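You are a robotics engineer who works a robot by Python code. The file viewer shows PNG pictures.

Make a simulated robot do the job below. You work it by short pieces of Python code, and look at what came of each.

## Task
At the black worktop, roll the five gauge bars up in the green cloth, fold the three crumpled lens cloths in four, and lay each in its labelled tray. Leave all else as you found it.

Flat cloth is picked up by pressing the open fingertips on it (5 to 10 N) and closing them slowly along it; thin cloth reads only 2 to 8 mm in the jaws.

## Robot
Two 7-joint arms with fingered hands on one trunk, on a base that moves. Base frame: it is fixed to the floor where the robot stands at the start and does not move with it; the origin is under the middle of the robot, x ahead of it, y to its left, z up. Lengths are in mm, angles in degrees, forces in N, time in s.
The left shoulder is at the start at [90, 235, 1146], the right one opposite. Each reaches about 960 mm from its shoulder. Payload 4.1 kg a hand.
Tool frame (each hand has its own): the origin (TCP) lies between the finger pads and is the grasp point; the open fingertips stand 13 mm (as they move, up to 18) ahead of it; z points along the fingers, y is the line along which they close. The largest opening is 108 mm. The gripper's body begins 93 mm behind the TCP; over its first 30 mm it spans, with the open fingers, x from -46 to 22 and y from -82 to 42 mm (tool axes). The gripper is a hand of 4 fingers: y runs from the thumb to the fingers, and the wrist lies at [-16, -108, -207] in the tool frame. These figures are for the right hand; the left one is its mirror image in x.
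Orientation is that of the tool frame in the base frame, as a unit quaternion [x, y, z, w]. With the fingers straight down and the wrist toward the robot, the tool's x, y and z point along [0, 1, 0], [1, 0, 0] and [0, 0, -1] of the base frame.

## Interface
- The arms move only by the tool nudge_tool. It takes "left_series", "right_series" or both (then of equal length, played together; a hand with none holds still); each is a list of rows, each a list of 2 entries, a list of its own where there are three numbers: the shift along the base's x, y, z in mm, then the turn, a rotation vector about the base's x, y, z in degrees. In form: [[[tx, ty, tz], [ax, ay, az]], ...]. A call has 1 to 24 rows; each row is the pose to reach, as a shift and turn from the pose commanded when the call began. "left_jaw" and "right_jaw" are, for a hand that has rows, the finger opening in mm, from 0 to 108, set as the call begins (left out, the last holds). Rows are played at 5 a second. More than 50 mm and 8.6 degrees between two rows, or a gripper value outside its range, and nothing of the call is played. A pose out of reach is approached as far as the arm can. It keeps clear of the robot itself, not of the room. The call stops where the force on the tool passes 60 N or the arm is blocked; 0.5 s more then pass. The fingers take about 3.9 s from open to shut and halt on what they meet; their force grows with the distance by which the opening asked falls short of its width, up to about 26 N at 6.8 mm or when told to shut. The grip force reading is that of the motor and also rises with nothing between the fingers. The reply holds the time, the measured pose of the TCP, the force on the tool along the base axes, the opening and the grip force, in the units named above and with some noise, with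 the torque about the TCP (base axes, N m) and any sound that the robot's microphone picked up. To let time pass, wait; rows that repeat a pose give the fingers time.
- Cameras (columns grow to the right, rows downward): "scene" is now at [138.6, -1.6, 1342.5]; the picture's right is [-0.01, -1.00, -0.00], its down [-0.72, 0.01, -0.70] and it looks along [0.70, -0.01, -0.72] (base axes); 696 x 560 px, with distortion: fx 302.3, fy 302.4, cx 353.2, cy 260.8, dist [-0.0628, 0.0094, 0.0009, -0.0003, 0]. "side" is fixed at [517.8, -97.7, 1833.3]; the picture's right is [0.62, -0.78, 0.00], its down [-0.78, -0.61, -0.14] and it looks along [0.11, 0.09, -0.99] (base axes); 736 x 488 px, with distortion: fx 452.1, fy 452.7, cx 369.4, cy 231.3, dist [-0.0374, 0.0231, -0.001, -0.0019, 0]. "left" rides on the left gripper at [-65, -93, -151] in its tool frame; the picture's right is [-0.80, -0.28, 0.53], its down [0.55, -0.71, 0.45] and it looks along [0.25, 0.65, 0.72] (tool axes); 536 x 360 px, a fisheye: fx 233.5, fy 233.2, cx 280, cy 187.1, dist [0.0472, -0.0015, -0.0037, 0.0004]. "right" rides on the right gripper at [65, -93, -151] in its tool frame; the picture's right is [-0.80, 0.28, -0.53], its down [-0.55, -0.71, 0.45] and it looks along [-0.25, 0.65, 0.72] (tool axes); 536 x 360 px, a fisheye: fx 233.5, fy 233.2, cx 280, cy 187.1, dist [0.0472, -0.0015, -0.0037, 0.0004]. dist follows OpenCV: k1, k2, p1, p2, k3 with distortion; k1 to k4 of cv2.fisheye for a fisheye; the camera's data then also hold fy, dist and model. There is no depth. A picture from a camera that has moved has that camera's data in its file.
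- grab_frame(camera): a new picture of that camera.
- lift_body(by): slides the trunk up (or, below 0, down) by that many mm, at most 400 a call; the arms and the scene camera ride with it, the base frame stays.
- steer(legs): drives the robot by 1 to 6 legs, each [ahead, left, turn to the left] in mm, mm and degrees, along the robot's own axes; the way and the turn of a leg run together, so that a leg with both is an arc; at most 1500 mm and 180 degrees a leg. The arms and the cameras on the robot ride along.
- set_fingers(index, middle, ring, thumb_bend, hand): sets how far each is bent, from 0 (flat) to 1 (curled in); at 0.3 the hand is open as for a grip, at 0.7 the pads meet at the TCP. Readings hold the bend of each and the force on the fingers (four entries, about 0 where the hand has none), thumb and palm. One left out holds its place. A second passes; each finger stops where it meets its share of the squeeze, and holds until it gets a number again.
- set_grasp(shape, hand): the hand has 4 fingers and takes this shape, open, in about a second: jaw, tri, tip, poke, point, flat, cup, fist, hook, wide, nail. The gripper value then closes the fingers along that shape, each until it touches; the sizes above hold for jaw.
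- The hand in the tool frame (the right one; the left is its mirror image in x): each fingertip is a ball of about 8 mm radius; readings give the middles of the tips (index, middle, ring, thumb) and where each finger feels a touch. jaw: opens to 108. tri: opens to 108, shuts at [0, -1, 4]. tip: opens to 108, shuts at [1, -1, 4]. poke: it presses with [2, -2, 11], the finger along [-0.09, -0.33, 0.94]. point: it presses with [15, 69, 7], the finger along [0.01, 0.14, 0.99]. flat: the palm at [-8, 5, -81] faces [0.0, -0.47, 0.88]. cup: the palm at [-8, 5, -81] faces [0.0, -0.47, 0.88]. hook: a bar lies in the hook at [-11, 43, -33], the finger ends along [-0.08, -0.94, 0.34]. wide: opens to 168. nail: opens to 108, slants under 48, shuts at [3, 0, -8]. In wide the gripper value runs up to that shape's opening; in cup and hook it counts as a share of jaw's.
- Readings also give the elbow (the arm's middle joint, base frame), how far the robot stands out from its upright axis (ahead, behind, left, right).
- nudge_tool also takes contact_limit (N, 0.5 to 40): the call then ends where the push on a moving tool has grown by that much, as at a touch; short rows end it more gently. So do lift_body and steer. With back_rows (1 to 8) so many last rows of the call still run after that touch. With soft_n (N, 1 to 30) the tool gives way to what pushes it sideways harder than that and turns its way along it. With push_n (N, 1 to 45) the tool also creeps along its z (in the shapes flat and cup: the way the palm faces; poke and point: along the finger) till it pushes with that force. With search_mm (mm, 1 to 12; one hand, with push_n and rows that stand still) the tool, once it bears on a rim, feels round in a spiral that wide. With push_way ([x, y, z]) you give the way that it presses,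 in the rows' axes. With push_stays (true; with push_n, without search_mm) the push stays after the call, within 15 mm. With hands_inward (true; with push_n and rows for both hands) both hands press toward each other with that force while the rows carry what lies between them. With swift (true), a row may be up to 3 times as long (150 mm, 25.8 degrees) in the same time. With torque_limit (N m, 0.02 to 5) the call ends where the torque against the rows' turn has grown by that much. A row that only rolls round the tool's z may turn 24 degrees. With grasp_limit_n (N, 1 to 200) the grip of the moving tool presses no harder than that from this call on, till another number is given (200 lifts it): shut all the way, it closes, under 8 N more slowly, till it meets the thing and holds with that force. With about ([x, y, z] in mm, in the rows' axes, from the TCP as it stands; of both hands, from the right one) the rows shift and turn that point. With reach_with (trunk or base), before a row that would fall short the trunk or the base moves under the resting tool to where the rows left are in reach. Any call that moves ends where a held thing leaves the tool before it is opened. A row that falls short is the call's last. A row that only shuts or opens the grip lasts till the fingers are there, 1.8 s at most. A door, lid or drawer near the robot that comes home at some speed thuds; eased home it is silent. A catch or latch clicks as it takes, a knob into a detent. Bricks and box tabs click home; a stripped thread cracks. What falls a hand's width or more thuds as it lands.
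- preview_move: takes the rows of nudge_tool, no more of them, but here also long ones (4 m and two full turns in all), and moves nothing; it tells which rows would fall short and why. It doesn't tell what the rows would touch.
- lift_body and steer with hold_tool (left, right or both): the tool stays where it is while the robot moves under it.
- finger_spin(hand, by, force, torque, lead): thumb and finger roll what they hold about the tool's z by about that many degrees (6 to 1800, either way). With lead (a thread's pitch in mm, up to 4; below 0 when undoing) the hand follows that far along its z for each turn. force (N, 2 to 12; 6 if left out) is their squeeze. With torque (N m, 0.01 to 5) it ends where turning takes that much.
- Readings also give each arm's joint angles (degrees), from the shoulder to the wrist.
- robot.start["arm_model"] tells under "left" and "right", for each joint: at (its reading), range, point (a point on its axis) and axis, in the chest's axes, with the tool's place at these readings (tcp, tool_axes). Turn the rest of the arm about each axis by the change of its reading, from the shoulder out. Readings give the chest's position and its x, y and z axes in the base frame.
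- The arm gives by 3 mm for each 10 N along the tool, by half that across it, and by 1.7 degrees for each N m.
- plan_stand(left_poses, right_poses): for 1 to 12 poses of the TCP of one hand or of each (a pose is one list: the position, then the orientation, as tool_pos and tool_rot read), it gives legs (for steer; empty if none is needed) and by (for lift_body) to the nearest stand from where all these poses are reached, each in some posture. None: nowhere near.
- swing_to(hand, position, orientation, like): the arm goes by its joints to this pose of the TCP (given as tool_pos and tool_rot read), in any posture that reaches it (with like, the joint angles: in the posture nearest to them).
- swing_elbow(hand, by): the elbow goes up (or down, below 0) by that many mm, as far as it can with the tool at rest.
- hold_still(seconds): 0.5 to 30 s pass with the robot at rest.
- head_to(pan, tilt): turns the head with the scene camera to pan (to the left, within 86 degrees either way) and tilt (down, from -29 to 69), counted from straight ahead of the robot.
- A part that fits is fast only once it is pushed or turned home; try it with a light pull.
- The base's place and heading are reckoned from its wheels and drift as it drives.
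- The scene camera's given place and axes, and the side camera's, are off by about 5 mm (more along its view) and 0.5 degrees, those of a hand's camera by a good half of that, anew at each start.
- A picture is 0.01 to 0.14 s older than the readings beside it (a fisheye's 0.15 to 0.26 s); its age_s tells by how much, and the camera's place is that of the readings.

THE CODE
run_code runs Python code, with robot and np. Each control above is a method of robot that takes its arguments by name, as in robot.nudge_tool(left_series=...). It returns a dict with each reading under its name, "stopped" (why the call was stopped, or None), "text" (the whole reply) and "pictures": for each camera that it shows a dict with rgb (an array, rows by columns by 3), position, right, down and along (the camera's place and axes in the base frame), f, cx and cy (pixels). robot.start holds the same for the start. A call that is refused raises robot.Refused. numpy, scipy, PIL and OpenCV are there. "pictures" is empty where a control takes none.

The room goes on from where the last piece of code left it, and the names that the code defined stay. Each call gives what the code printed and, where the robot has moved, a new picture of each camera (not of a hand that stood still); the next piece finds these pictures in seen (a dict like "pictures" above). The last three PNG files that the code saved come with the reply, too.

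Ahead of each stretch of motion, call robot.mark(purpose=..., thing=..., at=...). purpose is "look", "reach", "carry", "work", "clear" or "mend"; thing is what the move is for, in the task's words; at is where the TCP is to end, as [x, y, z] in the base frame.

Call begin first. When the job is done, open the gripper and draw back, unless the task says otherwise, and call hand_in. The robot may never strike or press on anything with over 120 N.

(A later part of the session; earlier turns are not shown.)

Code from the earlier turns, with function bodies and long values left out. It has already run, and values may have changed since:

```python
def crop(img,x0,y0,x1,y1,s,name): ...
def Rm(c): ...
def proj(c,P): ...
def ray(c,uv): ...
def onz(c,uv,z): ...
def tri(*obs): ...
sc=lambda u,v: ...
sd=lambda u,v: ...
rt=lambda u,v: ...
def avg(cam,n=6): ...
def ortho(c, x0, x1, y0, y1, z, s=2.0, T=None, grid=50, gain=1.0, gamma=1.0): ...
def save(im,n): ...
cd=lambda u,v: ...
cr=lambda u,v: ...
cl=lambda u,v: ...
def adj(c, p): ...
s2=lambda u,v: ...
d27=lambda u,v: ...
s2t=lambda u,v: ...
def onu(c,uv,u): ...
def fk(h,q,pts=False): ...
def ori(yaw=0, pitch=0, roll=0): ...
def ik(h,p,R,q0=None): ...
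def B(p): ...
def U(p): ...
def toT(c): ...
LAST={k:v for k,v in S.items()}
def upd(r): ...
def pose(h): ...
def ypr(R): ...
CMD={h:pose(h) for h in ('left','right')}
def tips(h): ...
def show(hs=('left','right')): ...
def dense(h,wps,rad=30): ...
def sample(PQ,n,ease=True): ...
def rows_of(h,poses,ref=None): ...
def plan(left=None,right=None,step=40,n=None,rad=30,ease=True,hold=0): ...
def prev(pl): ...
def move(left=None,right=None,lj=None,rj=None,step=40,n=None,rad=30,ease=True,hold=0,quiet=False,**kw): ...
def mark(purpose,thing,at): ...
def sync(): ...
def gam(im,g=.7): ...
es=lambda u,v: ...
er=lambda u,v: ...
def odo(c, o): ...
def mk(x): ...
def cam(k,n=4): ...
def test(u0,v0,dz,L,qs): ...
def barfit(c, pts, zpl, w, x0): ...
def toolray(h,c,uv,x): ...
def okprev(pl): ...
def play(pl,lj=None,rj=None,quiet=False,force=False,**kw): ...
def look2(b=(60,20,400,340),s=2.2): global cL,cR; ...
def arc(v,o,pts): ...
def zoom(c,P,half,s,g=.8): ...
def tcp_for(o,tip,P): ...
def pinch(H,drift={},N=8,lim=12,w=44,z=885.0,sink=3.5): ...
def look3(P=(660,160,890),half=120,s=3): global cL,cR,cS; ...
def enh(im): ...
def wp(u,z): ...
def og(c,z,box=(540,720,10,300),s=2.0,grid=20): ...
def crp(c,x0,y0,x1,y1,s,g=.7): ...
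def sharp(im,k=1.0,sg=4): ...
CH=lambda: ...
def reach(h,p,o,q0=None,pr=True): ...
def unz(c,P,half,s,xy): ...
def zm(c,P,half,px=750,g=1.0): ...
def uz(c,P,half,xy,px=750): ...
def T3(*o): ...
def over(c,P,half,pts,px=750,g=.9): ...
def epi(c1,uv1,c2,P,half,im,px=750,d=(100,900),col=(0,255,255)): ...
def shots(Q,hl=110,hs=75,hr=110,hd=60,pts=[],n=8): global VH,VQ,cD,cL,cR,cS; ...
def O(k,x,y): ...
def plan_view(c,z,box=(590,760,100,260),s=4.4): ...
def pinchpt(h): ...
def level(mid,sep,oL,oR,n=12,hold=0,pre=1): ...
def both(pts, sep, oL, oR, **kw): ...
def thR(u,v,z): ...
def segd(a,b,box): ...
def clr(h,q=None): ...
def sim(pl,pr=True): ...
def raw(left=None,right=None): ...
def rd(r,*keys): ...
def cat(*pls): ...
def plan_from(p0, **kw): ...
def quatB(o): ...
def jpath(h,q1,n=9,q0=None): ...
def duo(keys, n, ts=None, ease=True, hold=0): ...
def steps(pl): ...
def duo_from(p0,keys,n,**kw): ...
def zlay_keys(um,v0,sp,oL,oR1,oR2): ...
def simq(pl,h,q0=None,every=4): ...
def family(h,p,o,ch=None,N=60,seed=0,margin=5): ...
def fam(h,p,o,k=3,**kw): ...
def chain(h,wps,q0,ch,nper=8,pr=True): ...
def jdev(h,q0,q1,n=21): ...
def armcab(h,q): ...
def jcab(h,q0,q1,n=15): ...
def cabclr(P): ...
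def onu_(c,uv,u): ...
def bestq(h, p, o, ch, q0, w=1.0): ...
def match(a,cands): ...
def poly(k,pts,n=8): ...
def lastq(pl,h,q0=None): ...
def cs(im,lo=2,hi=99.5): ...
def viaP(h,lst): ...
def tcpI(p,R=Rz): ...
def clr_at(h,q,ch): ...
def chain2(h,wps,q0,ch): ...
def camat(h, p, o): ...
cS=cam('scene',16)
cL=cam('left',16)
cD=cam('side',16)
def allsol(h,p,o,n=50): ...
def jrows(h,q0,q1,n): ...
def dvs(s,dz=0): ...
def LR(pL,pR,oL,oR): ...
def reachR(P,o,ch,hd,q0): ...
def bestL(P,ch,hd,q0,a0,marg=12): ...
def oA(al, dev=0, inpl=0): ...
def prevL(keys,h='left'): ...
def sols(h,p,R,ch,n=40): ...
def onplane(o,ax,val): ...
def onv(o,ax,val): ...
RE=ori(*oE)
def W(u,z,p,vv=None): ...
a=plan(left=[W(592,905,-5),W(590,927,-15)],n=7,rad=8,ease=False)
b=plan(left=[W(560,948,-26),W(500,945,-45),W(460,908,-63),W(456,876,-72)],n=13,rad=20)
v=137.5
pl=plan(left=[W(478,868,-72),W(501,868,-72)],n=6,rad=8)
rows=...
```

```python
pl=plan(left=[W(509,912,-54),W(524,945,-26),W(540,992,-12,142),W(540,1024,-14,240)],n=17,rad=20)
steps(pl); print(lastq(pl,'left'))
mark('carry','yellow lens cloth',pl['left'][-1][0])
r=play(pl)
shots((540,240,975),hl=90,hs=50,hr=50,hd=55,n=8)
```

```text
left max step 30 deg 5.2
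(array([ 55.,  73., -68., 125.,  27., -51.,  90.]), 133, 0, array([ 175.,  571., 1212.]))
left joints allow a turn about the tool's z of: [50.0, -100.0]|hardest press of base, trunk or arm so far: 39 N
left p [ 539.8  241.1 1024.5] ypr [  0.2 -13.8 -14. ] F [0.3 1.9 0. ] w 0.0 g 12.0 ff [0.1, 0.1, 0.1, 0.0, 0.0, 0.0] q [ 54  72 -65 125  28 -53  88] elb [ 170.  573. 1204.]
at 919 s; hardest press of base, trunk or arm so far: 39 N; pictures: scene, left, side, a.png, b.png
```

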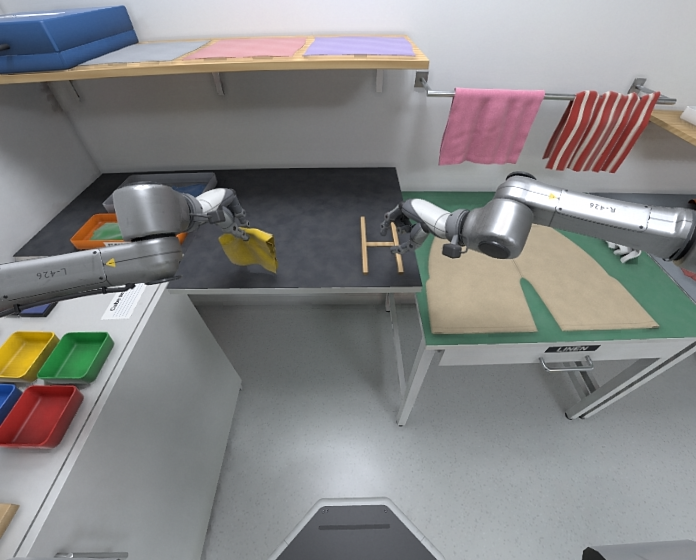

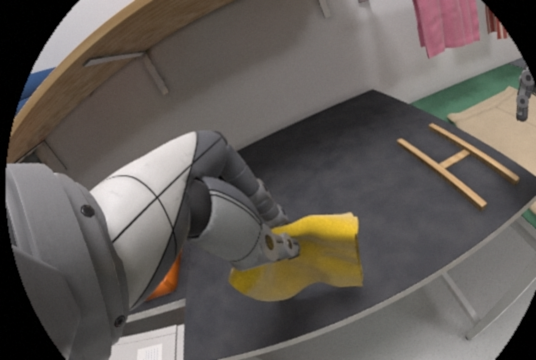

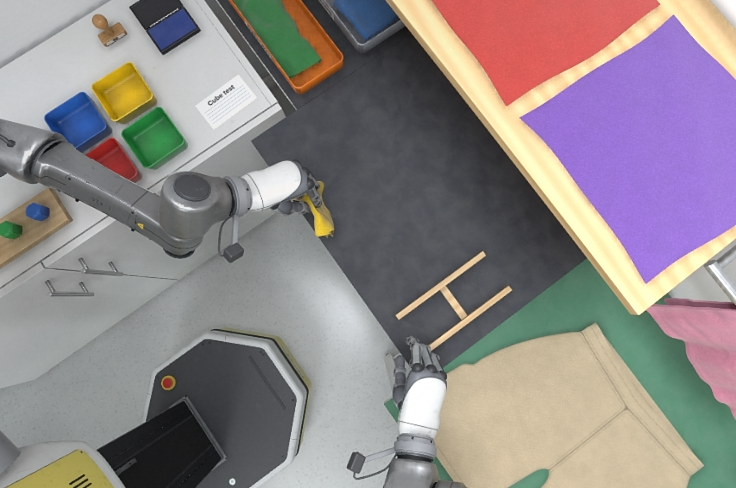

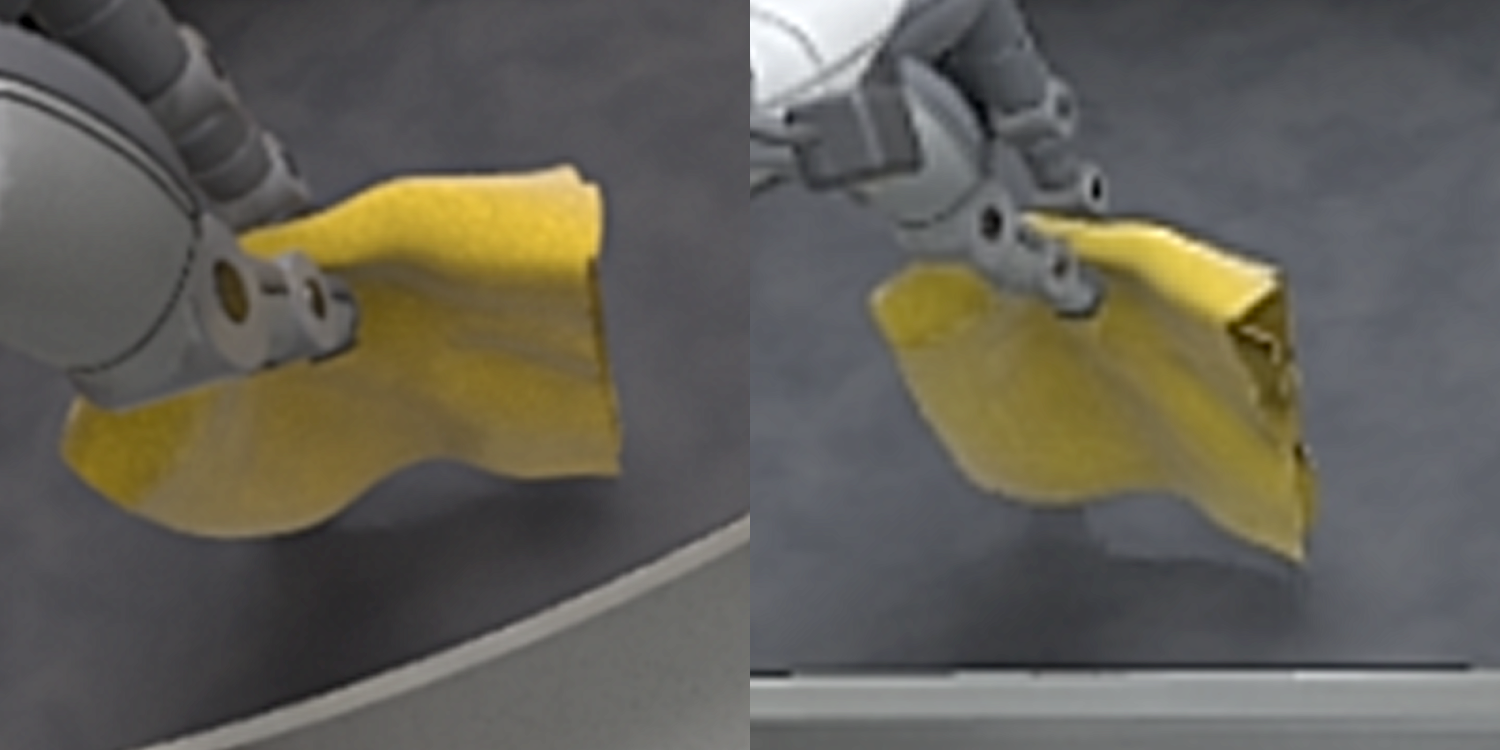

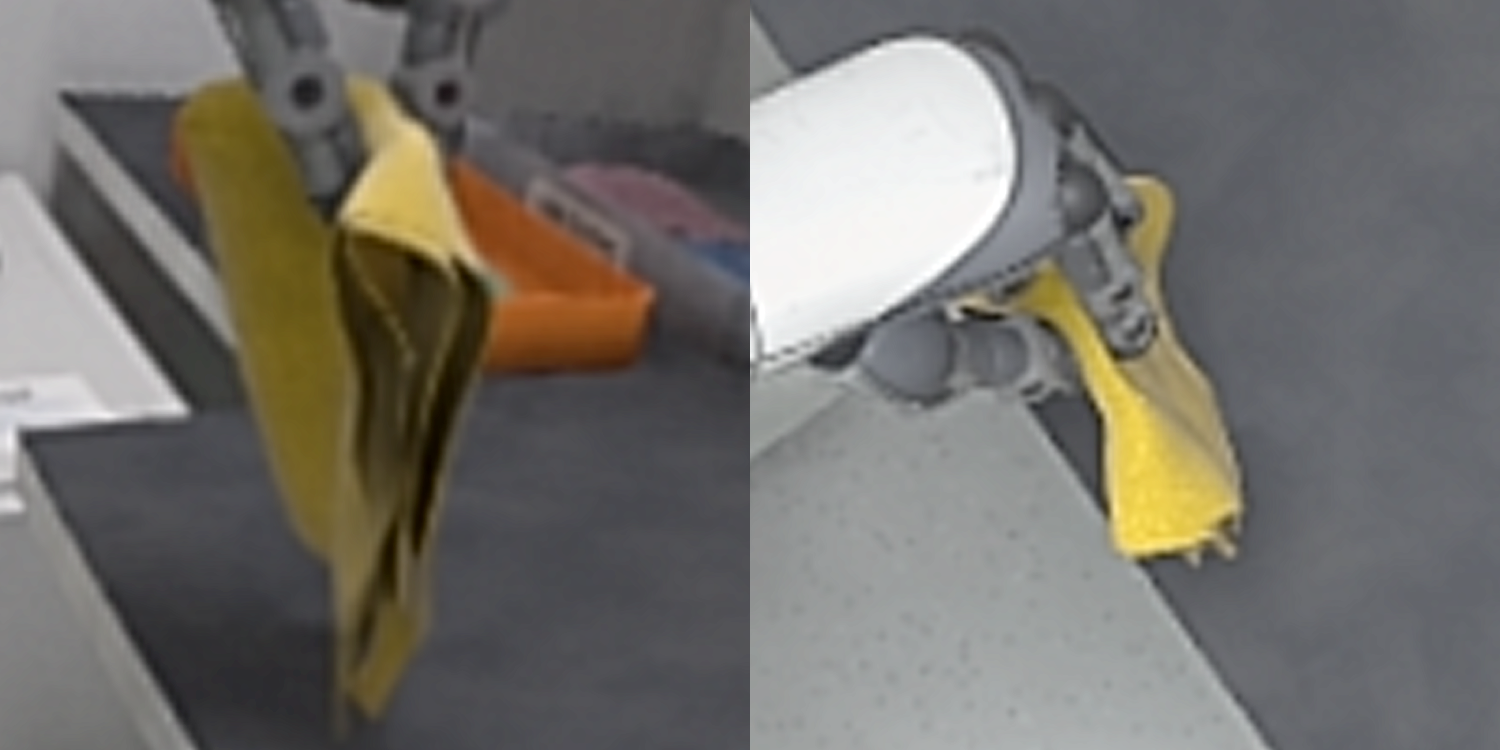

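```python
chN=(160,172,1233)
cl_=[clr_at(h,np.array(LAST[h+'_joint angles']),chN) for h in ('left','right')]; print(cl_)
assert min(cl_)>88
d=np.array(chN)-CH()
mark('carry','yellow lens cloth',CMD['left'][0]+[d[0],d[1],0])
r=robot.steer(legs=[[float(d[0]),float(d[1]),0]]); upd(r); sync(); print(r['stopped'],CH()); show()
v=656
wp_=[W(880,1032,-20,520),W(945,1033,-21),W(978,1014,-19)]
pl=plan(left=wp_,n=14,rad=30); steps(pl); sim(pl); print(lastq(pl,'left'),okprev(pl))
shots((920,660,885),hl=90,hs=60,hr=50,hd=80,n=8)
save(ortho(cS,800,1040,480,840,884,s=3.7,grid=20),'c.png')
```

```text
[139, 176]
None [ 165.   174.9 1232.4]
left p [ 815.1  404.3 1024.3] ypr [ -0.  -13.8 -14. ] F [-1.9 -0.1  1.2] w 0.0 g 12.1 ff [0.1, 0.0, 0.0, 0.0, 0.0, 0.1] q [ 54  72 -66 125  28 -53  88] elb [ 447.  737. 1203.]
right p [ 794.4   94.4 1012.3] ypr [ 27.8 -25.9  20. ] F [ 0.4  0.7 -1.7] w 29.1 g 0.2 ff [0.1, 0.0, 0.1, 0.0, 0.0, 0.0] q [  62   65  -66  107 -123   20 -132] elb [ 505. -346. 1208.]
left max step 27 deg 1.3
left min shelf clearance of arm axis 99 ik err 0 end q [ 72  73 -88  76  89 -12  28] elbow [ 482.  717. 1264.] lowest elbow 1204
(array([ 72.,  73., -88.,  76.,  89., -12.,  28.]), 255, 0, array([ 482.,  717., 1264.])) True
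at 922 s; hardest press of base, trunk or arm so far: 39 N; pictures: scene, right, left, side, a.png, b.png, c.png
```

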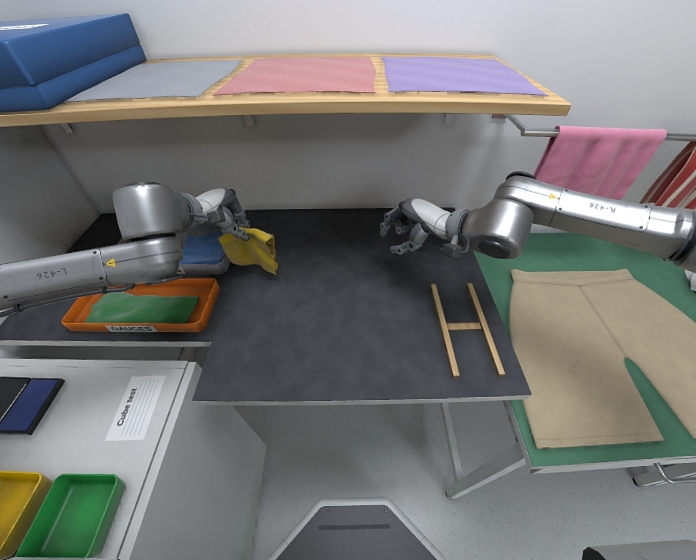

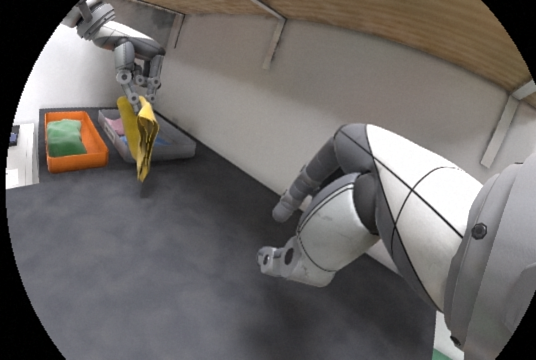

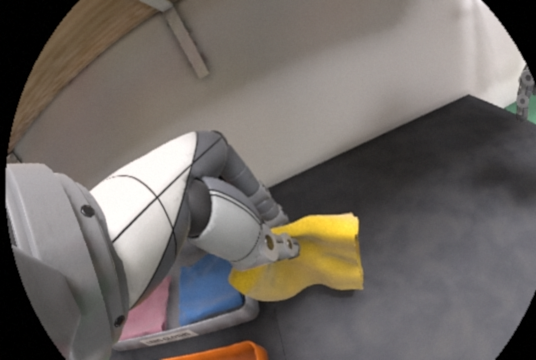

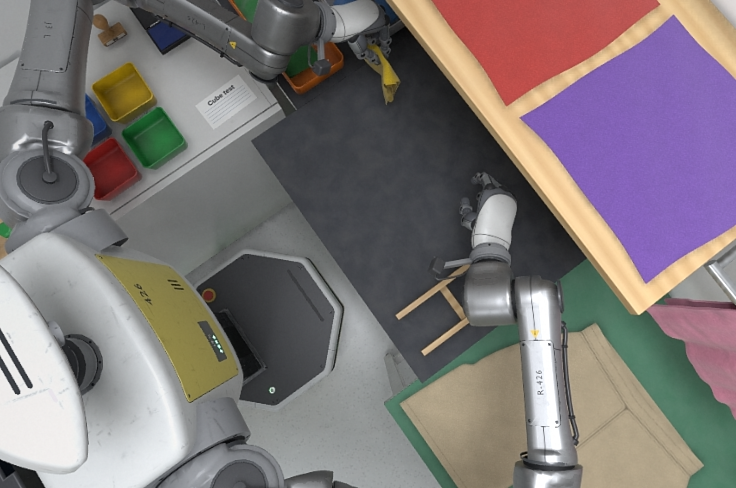

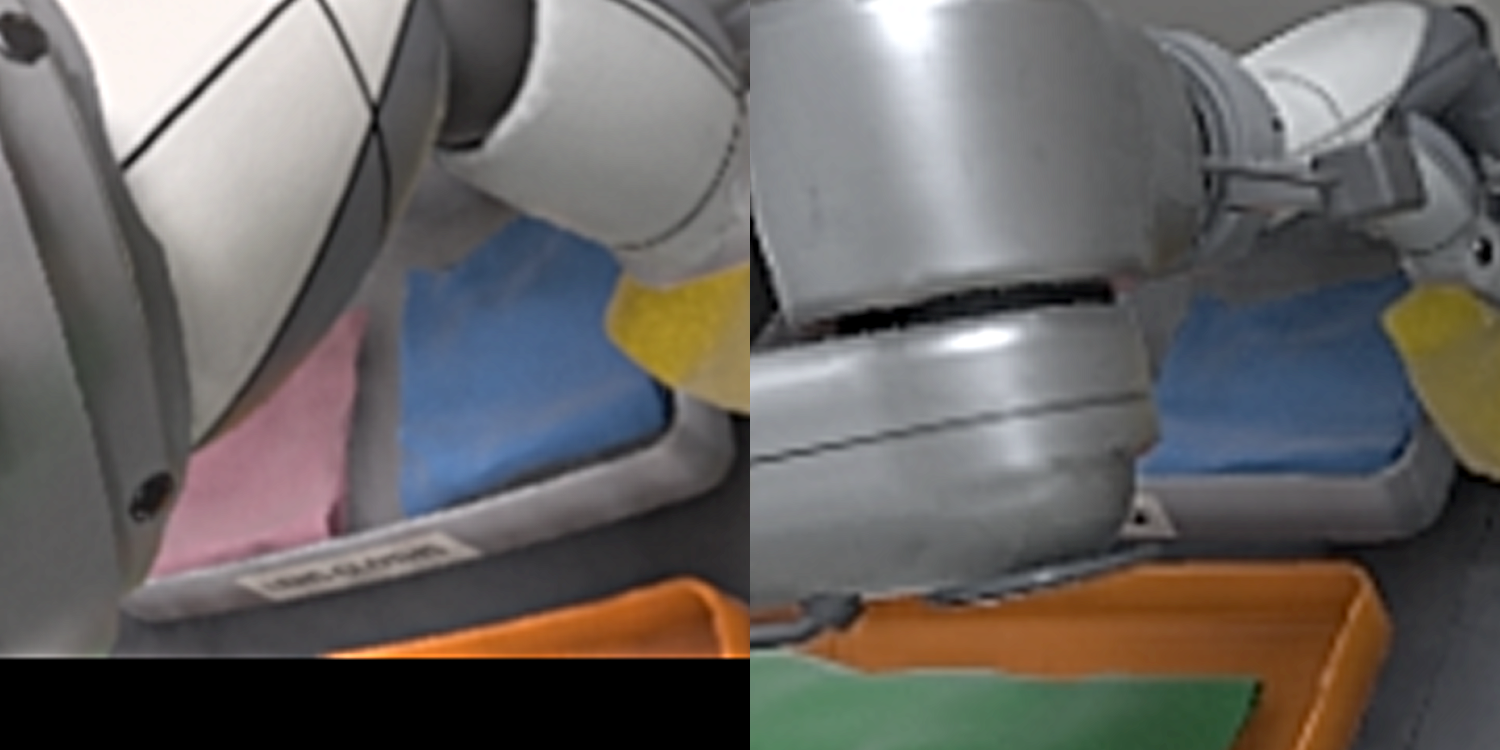

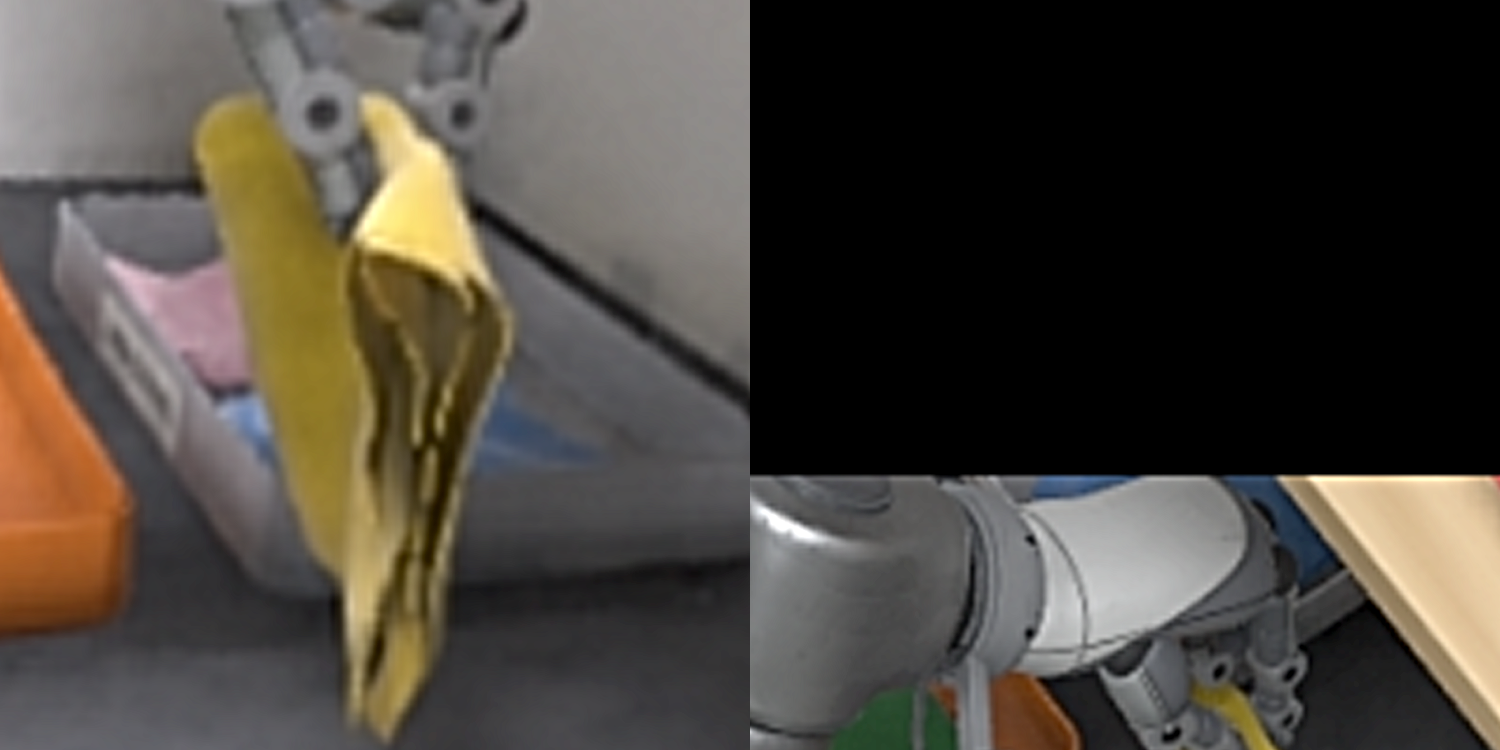

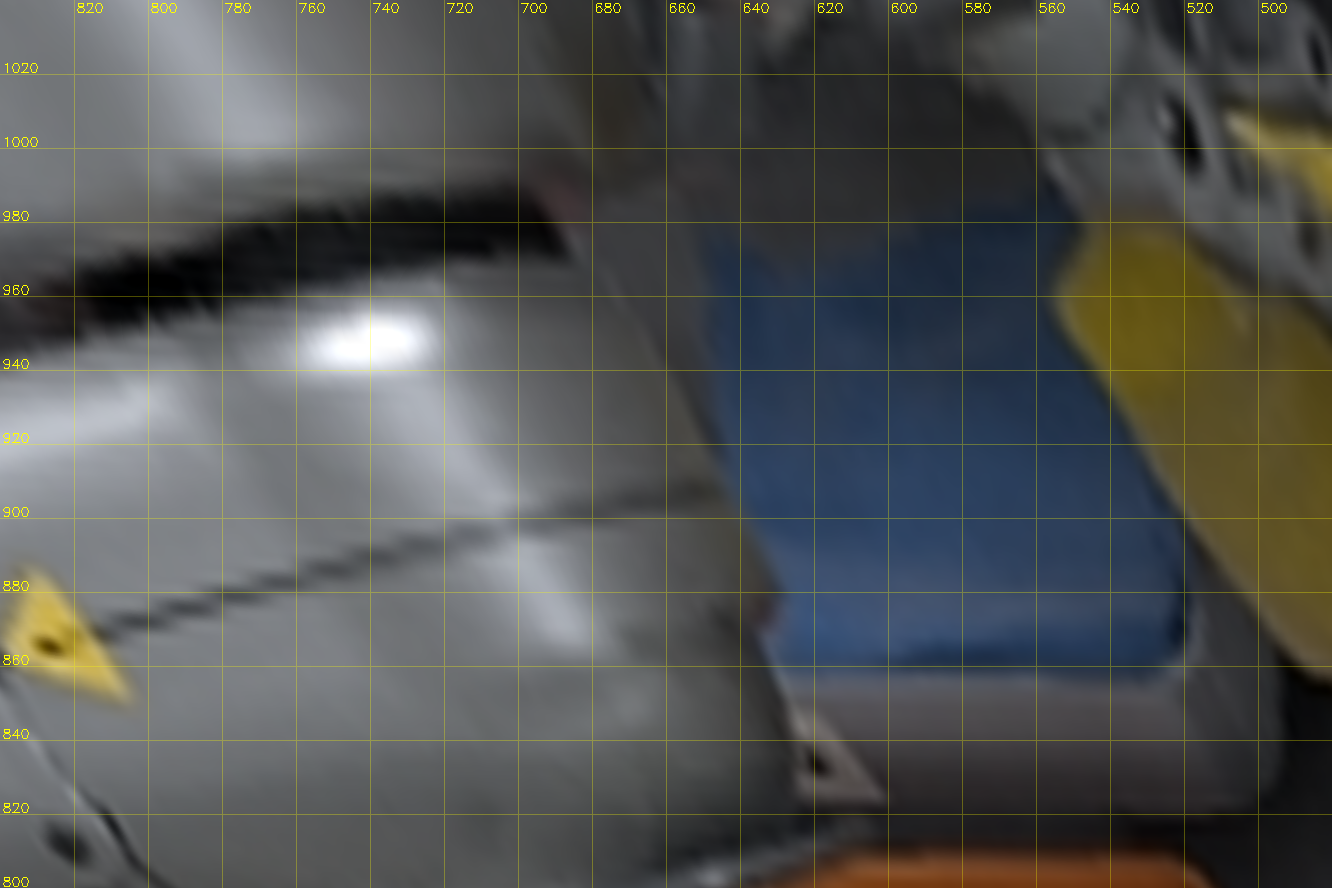

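```python
Pb=T3(O('R',388,745),(cD,(390,104)))
v=657
wp_=[W(872,1040,-21,470),W(920,1040,-22,590),W(958,1034,-22),W(988,1012,-20)]
pl=plan(left=wp_,n=15,rad=30); steps(pl); s_=sim(pl); print(lastq(pl,'left'))
assert s_['left']>=88
mark('carry','yellow lens cloth',pl['left'][-1][0])
r=play(pl); print(clr('left'))
shots((960,660,930),hl=110,hs=50,hr=35,hd=80,n=10)
```

```text
[799.5 350.9 914.7] [0.1 0.1]
left max step 26 deg 2.1
left min shelf clearance of arm axis 98 ik err 0 end q [ 73  71 -89  73  94 -11  23] elbow [ 491.  710. 1263.] lowest elbow 1203
(array([ 73.,  71., -89.,  73.,  94., -11.,  23.]), 250, 0, array([ 491.,  710., 1263.]))
left joints allow a turn about the tool's z of: [0.0, 0.0]|hardest press of base, trunk or arm so far: 39 N
left p [ 987.8  657.1 1011.6] ypr [ -0.1 -20.  -14. ] F [-0.3  2.9 -0.3] w 0.0 g 12.4 ff [0.0, 0.1, 0.0, 0.0, 0.1, 0.0] q [ 75  72 -93  74  95  -9  24] elb [ 488.  710. 1273.]
(np.float64(93.65744512737469), array([ 492.1,  709.2, 1274.1]))
at 927 s; hardest press of base, trunk or arm so far: 39 N; pictures: scene, left, side, a.png, b.png
```

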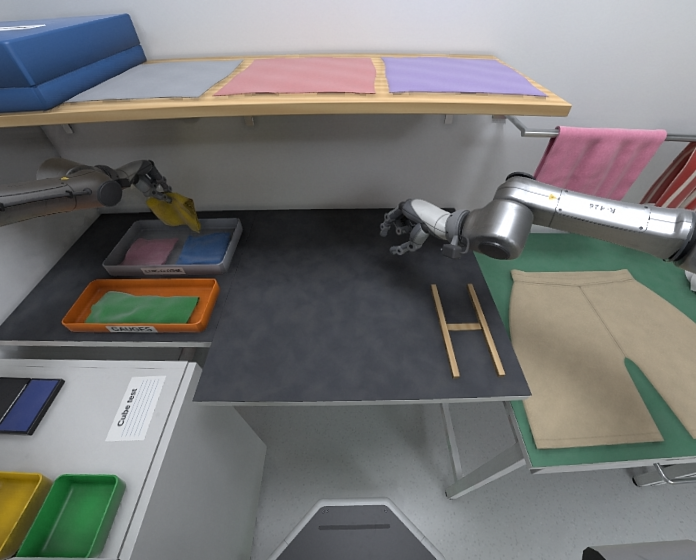

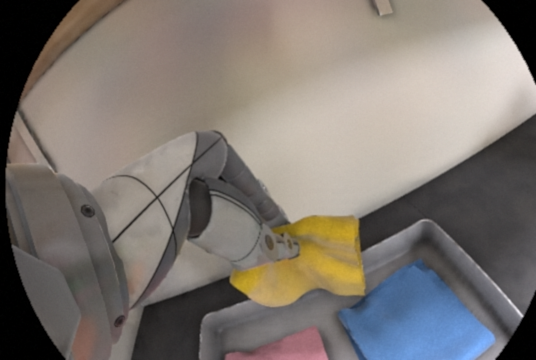

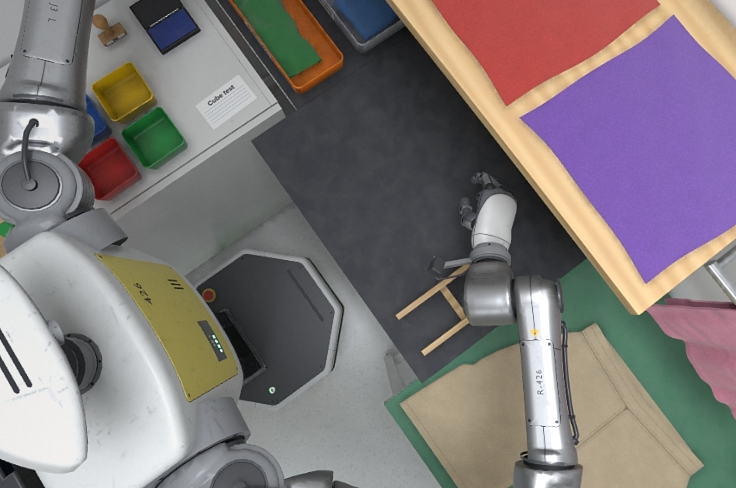

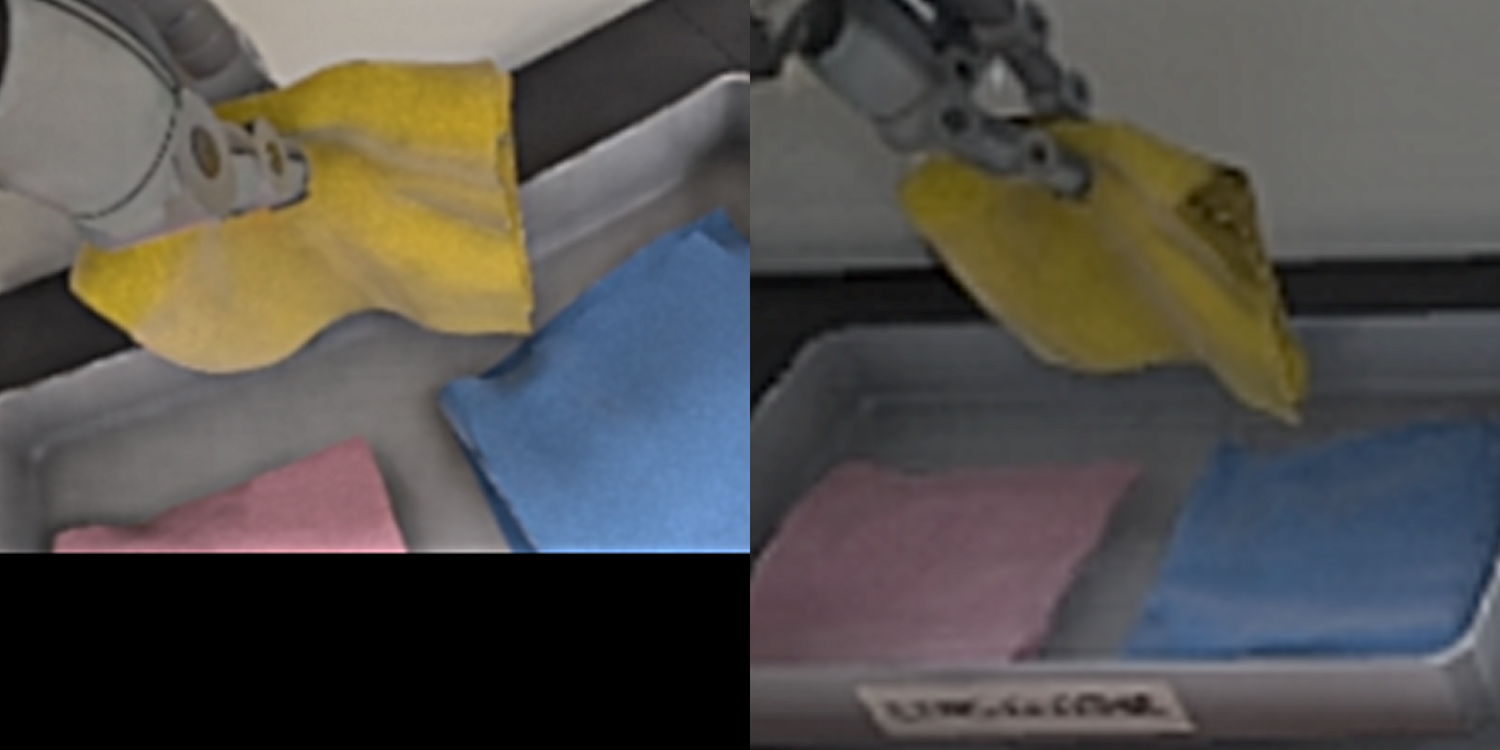

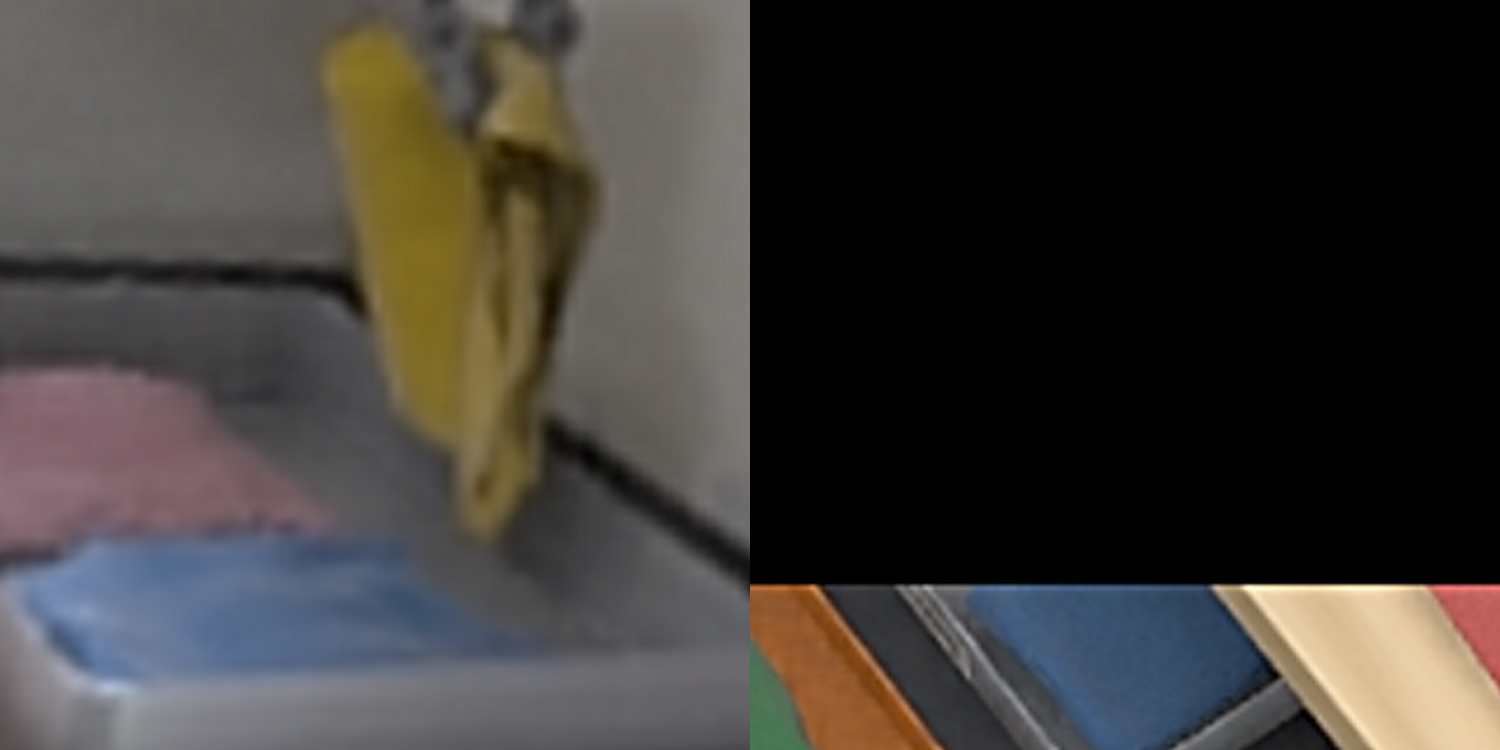

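```python
T3(O('L',531,332),O('S',1297,420),O('R',475,540))
T3(O('S',1305,385),O('R',530,480))
cRh=poly('R',[(400,410),(440,445),(470,460),(530,480)],8)
cLh=poly('L',[(135,345),(200,370),(260,368),(320,330),(380,310),(440,332),(531,332)],8)
for xy in [(1030,350),(1080,368),(1130,372),(1185,360),(1240,398)]: print(xy,match(O('S',*xy),cLh))
print('back wall foot',[onv(O('L',*xy),2,876) for xy in [(45,450),(560,245),(690,165)]],[onv(O('S',*xy),2,876) for xy in [(870,405),(1400,388)]])
print('rim',[onv(O('L',*xy),2,912) for xy in [(30,385),(530,178),(700,85)]])
print('pink/blue corners'); T3(O('L',360,437),O('S',1143,465)); T3(O('L',440,392),O('S',1222,442))
```

```text
[971.7 611.7 898.1] [2.2 1.2 2.4]
[977.7 602.5 916. ] [5.3 5.3]
(1030, 350) (array([993.7, 717.4, 916.6]), np.float64(0.0), 8)
(1080, 368) (array([990.4, 698.8, 910. ]), np.float64(0.1), 16)
(1130, 372) (array([1000.5,  687. ,  899.9]), np.float64(0.4), 21)
(1185, 360) (array([953. , 629.6, 941.8]), np.float64(0.0), 43)
(1240, 398) (array([1025.4,  665.5,  865.2]), np.float64(0.0), 30)
back wall foot [array([1008.5,  806.8,  876. ]), array([1009.4,  586.9,  876. ]), array([1013.4,  527.3,  876. ])] [array([1012.8,  812. ,  876. ]), array([1016.3,  592. ,  876. ])]
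rim [array([1015.6,  789.4,  912. ]), array([1016.3,  589.6,  912. ]), array([1017. ,  518.5,  912. ])]
pink/blue corners
[969.6 678.9 877.9] [0.2 0.2]
[971.8 646.5 885.2] [2. 2.]
at 927 s; hardest press of base, trunk or arm so far: 39 N; pictures: none, as the robot has not moved
```

```python
wp_=[W(992,1000,-19),W(991,991,-18),W(982,983,-17),W(965,973,-16),W(945,956,-15),W(916,928,-12),W(897,908,-10),W(887,899,-8)]
pl=plan(left=wp_,n=16,rad=6); steps(pl); s_=sim(pl); print(lastq(pl,'left'))
assert s_['left']>=88
mark('carry','yellow lens cloth',pl['left'][-1][0])
r=play(pl); print(clr('left'))
shots((920,660,890),hl=120,hs=50,hr=35,hd=80,n=10)
```

```text
left max step 12 deg 1.2
left min shelf clearance of arm axis 99 ik err 0 end q [ 62  76 -92  86  72 -10  45] elbow [ 448.  741. 1238.] lowest elbow 1236
(array([ 62.,  76., -92.,  86.,  72., -10.,  45.]), 169, 0, array([ 448.,  741., 1238.]))
left joints allow a turn about the tool's z of: [0.0, -140.0]|hardest press of base, trunk or arm so far: 39 N
left p [886.3 656.5 898.9] ypr [  0.   -8.1 -14.2] F [-1.3  0.6  1.1] w 0.0 g 12.0 ff [0.0, 0.2, 0.0, 0.0, 0.0, 0.0] q [ 63  77 -93  87  70 -10  48] elb [ 443.  742. 1241.]
(np.float64(186.33449508850816), array([ 447. ,  741.6, 1241.4]))
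at 931 s; hardest press of base, trunk or arm so far: 39 N; pictures: scene, left, side, a.png, b.png
```

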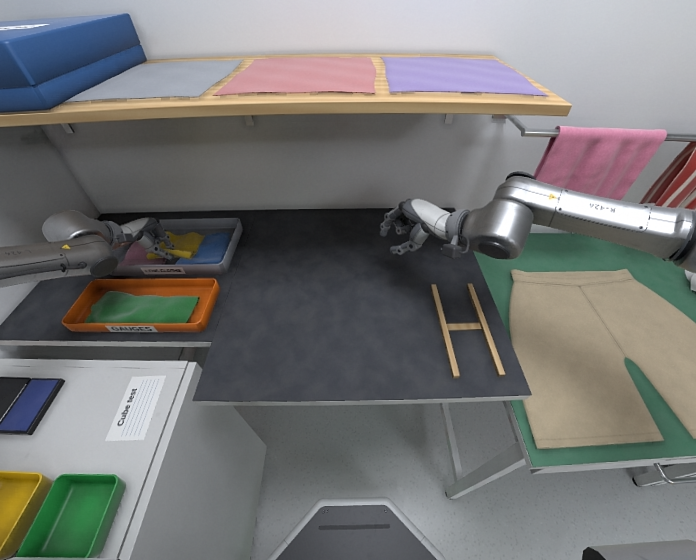

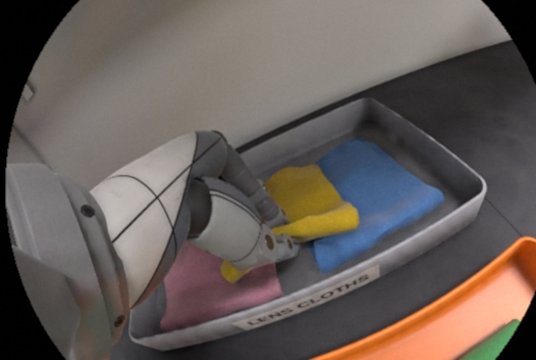

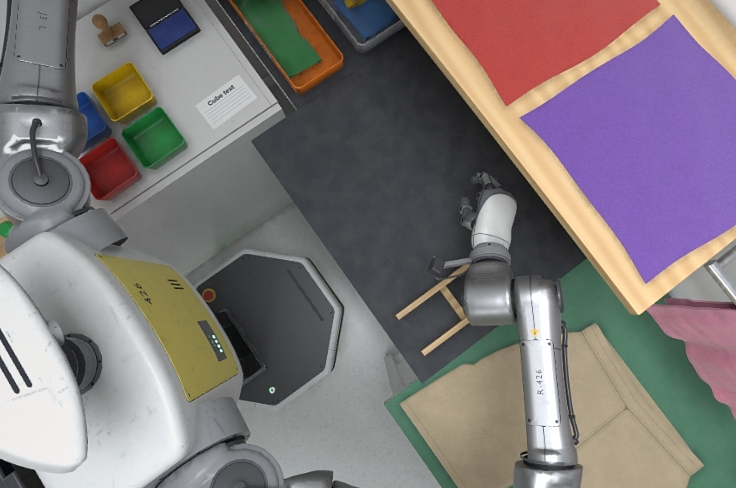

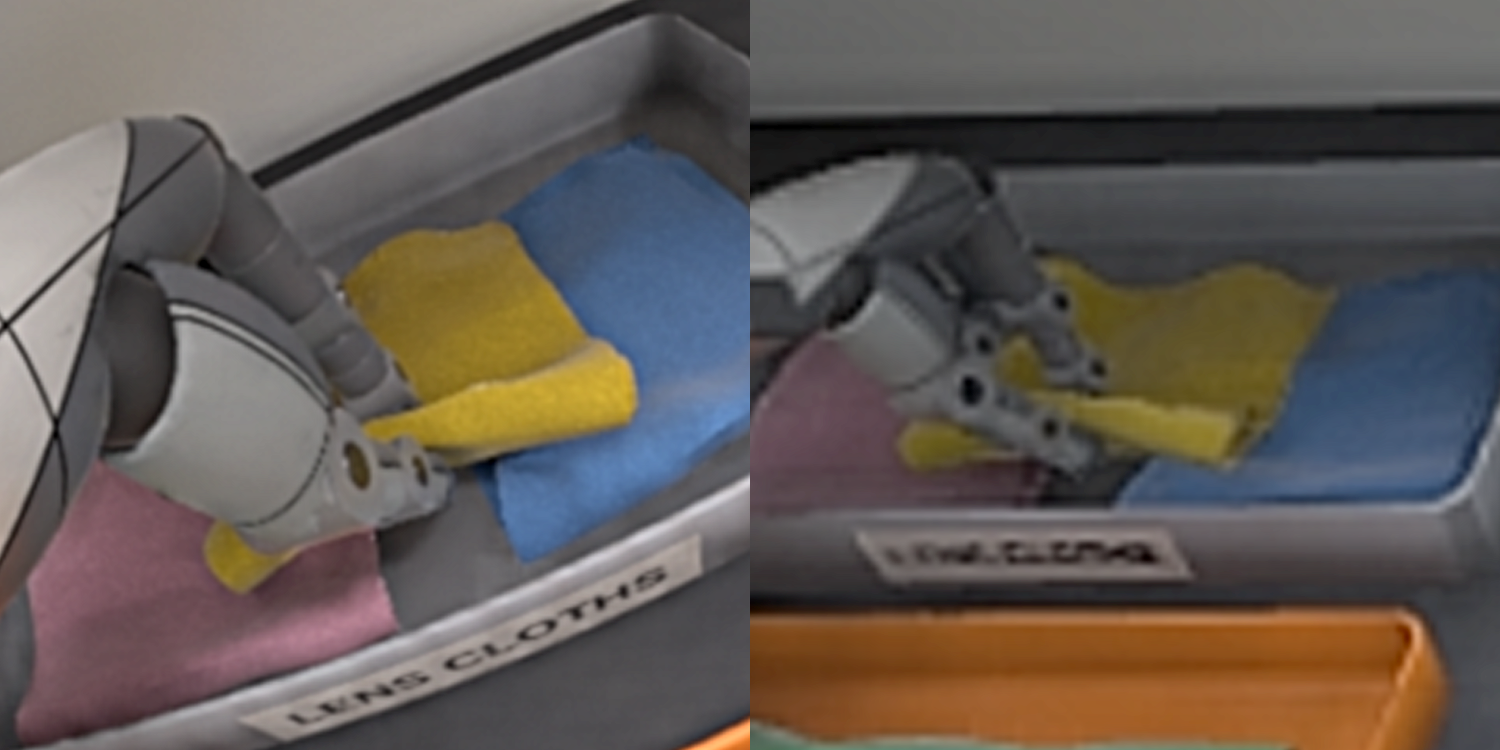

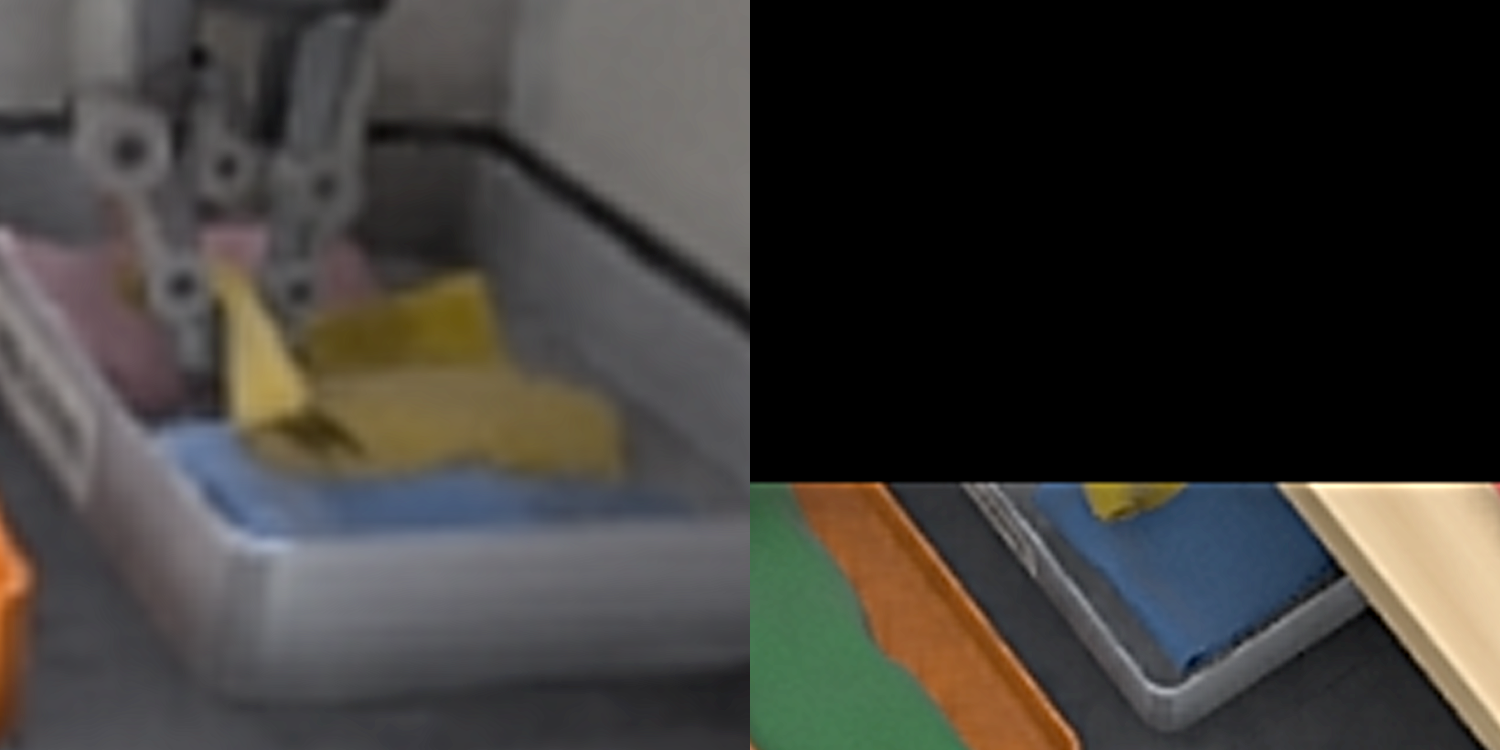

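```python
R8=ori(0,-8,-14)
rows=[(np.array([a,v,b],float),R8) for a,b in [(887,899.5),(886,900.5),(884,903),(881,908),(878,914),(875,921),(873,929)]]
sv=dict(CMD); CMD['left']=rows[-1]
b=plan(left=[((876,v+25,985),(20,-22,-4))],n=6); CMD.update(sv)
pl={'left':rows+b['left']}; steps(pl); s_=sim(pl); assert s_['left']>=88
mark('clear','yellow lens cloth',pl['left'][-1][0])
r=play(pl,lj=24); print(clr('left'))
shots((920,660,890),hl=110,hs=50,hr=35,hd=80,n=12)
save(np.hstack([ortho(cL,820,1020,560,760,890,s=3.7,grid=20,gamma=.8),ortho(cS,820,1020,560,760,890,s=3.7,grid=20,gamma=.7)]),'c.png')
```

```text
left max step 15 deg 7.1
left min shelf clearance of arm axis 162 ik err 0 end q [ 42  80 -63 101  15 -43  94] elbow [ 389.  768. 1205.] lowest elbow 1205
left joints allow a turn about the tool's z of: [360.0, -130.0]|hardest press of base, trunk or arm so far: 39 N
left p [875.5 681.5 984.9] ypr [ 19.9 -22.   -4. ] F [-0.9 -1.   1.7] w 25.5 g 0.1 ff [0.0, 0.0, 0.0, 0.0, 0.0, 0.0] q [ 42  80 -62 102  14 -43  94] elb [ 383.  769. 1206.]
(np.float64(158.9207240711719), array([ 387.8,  768.7, 1206.2]))
at 935 s; hardest press of base, trunk or arm so far: 39 N; pictures: scene, left, side, a.png, b.png, c.png
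```

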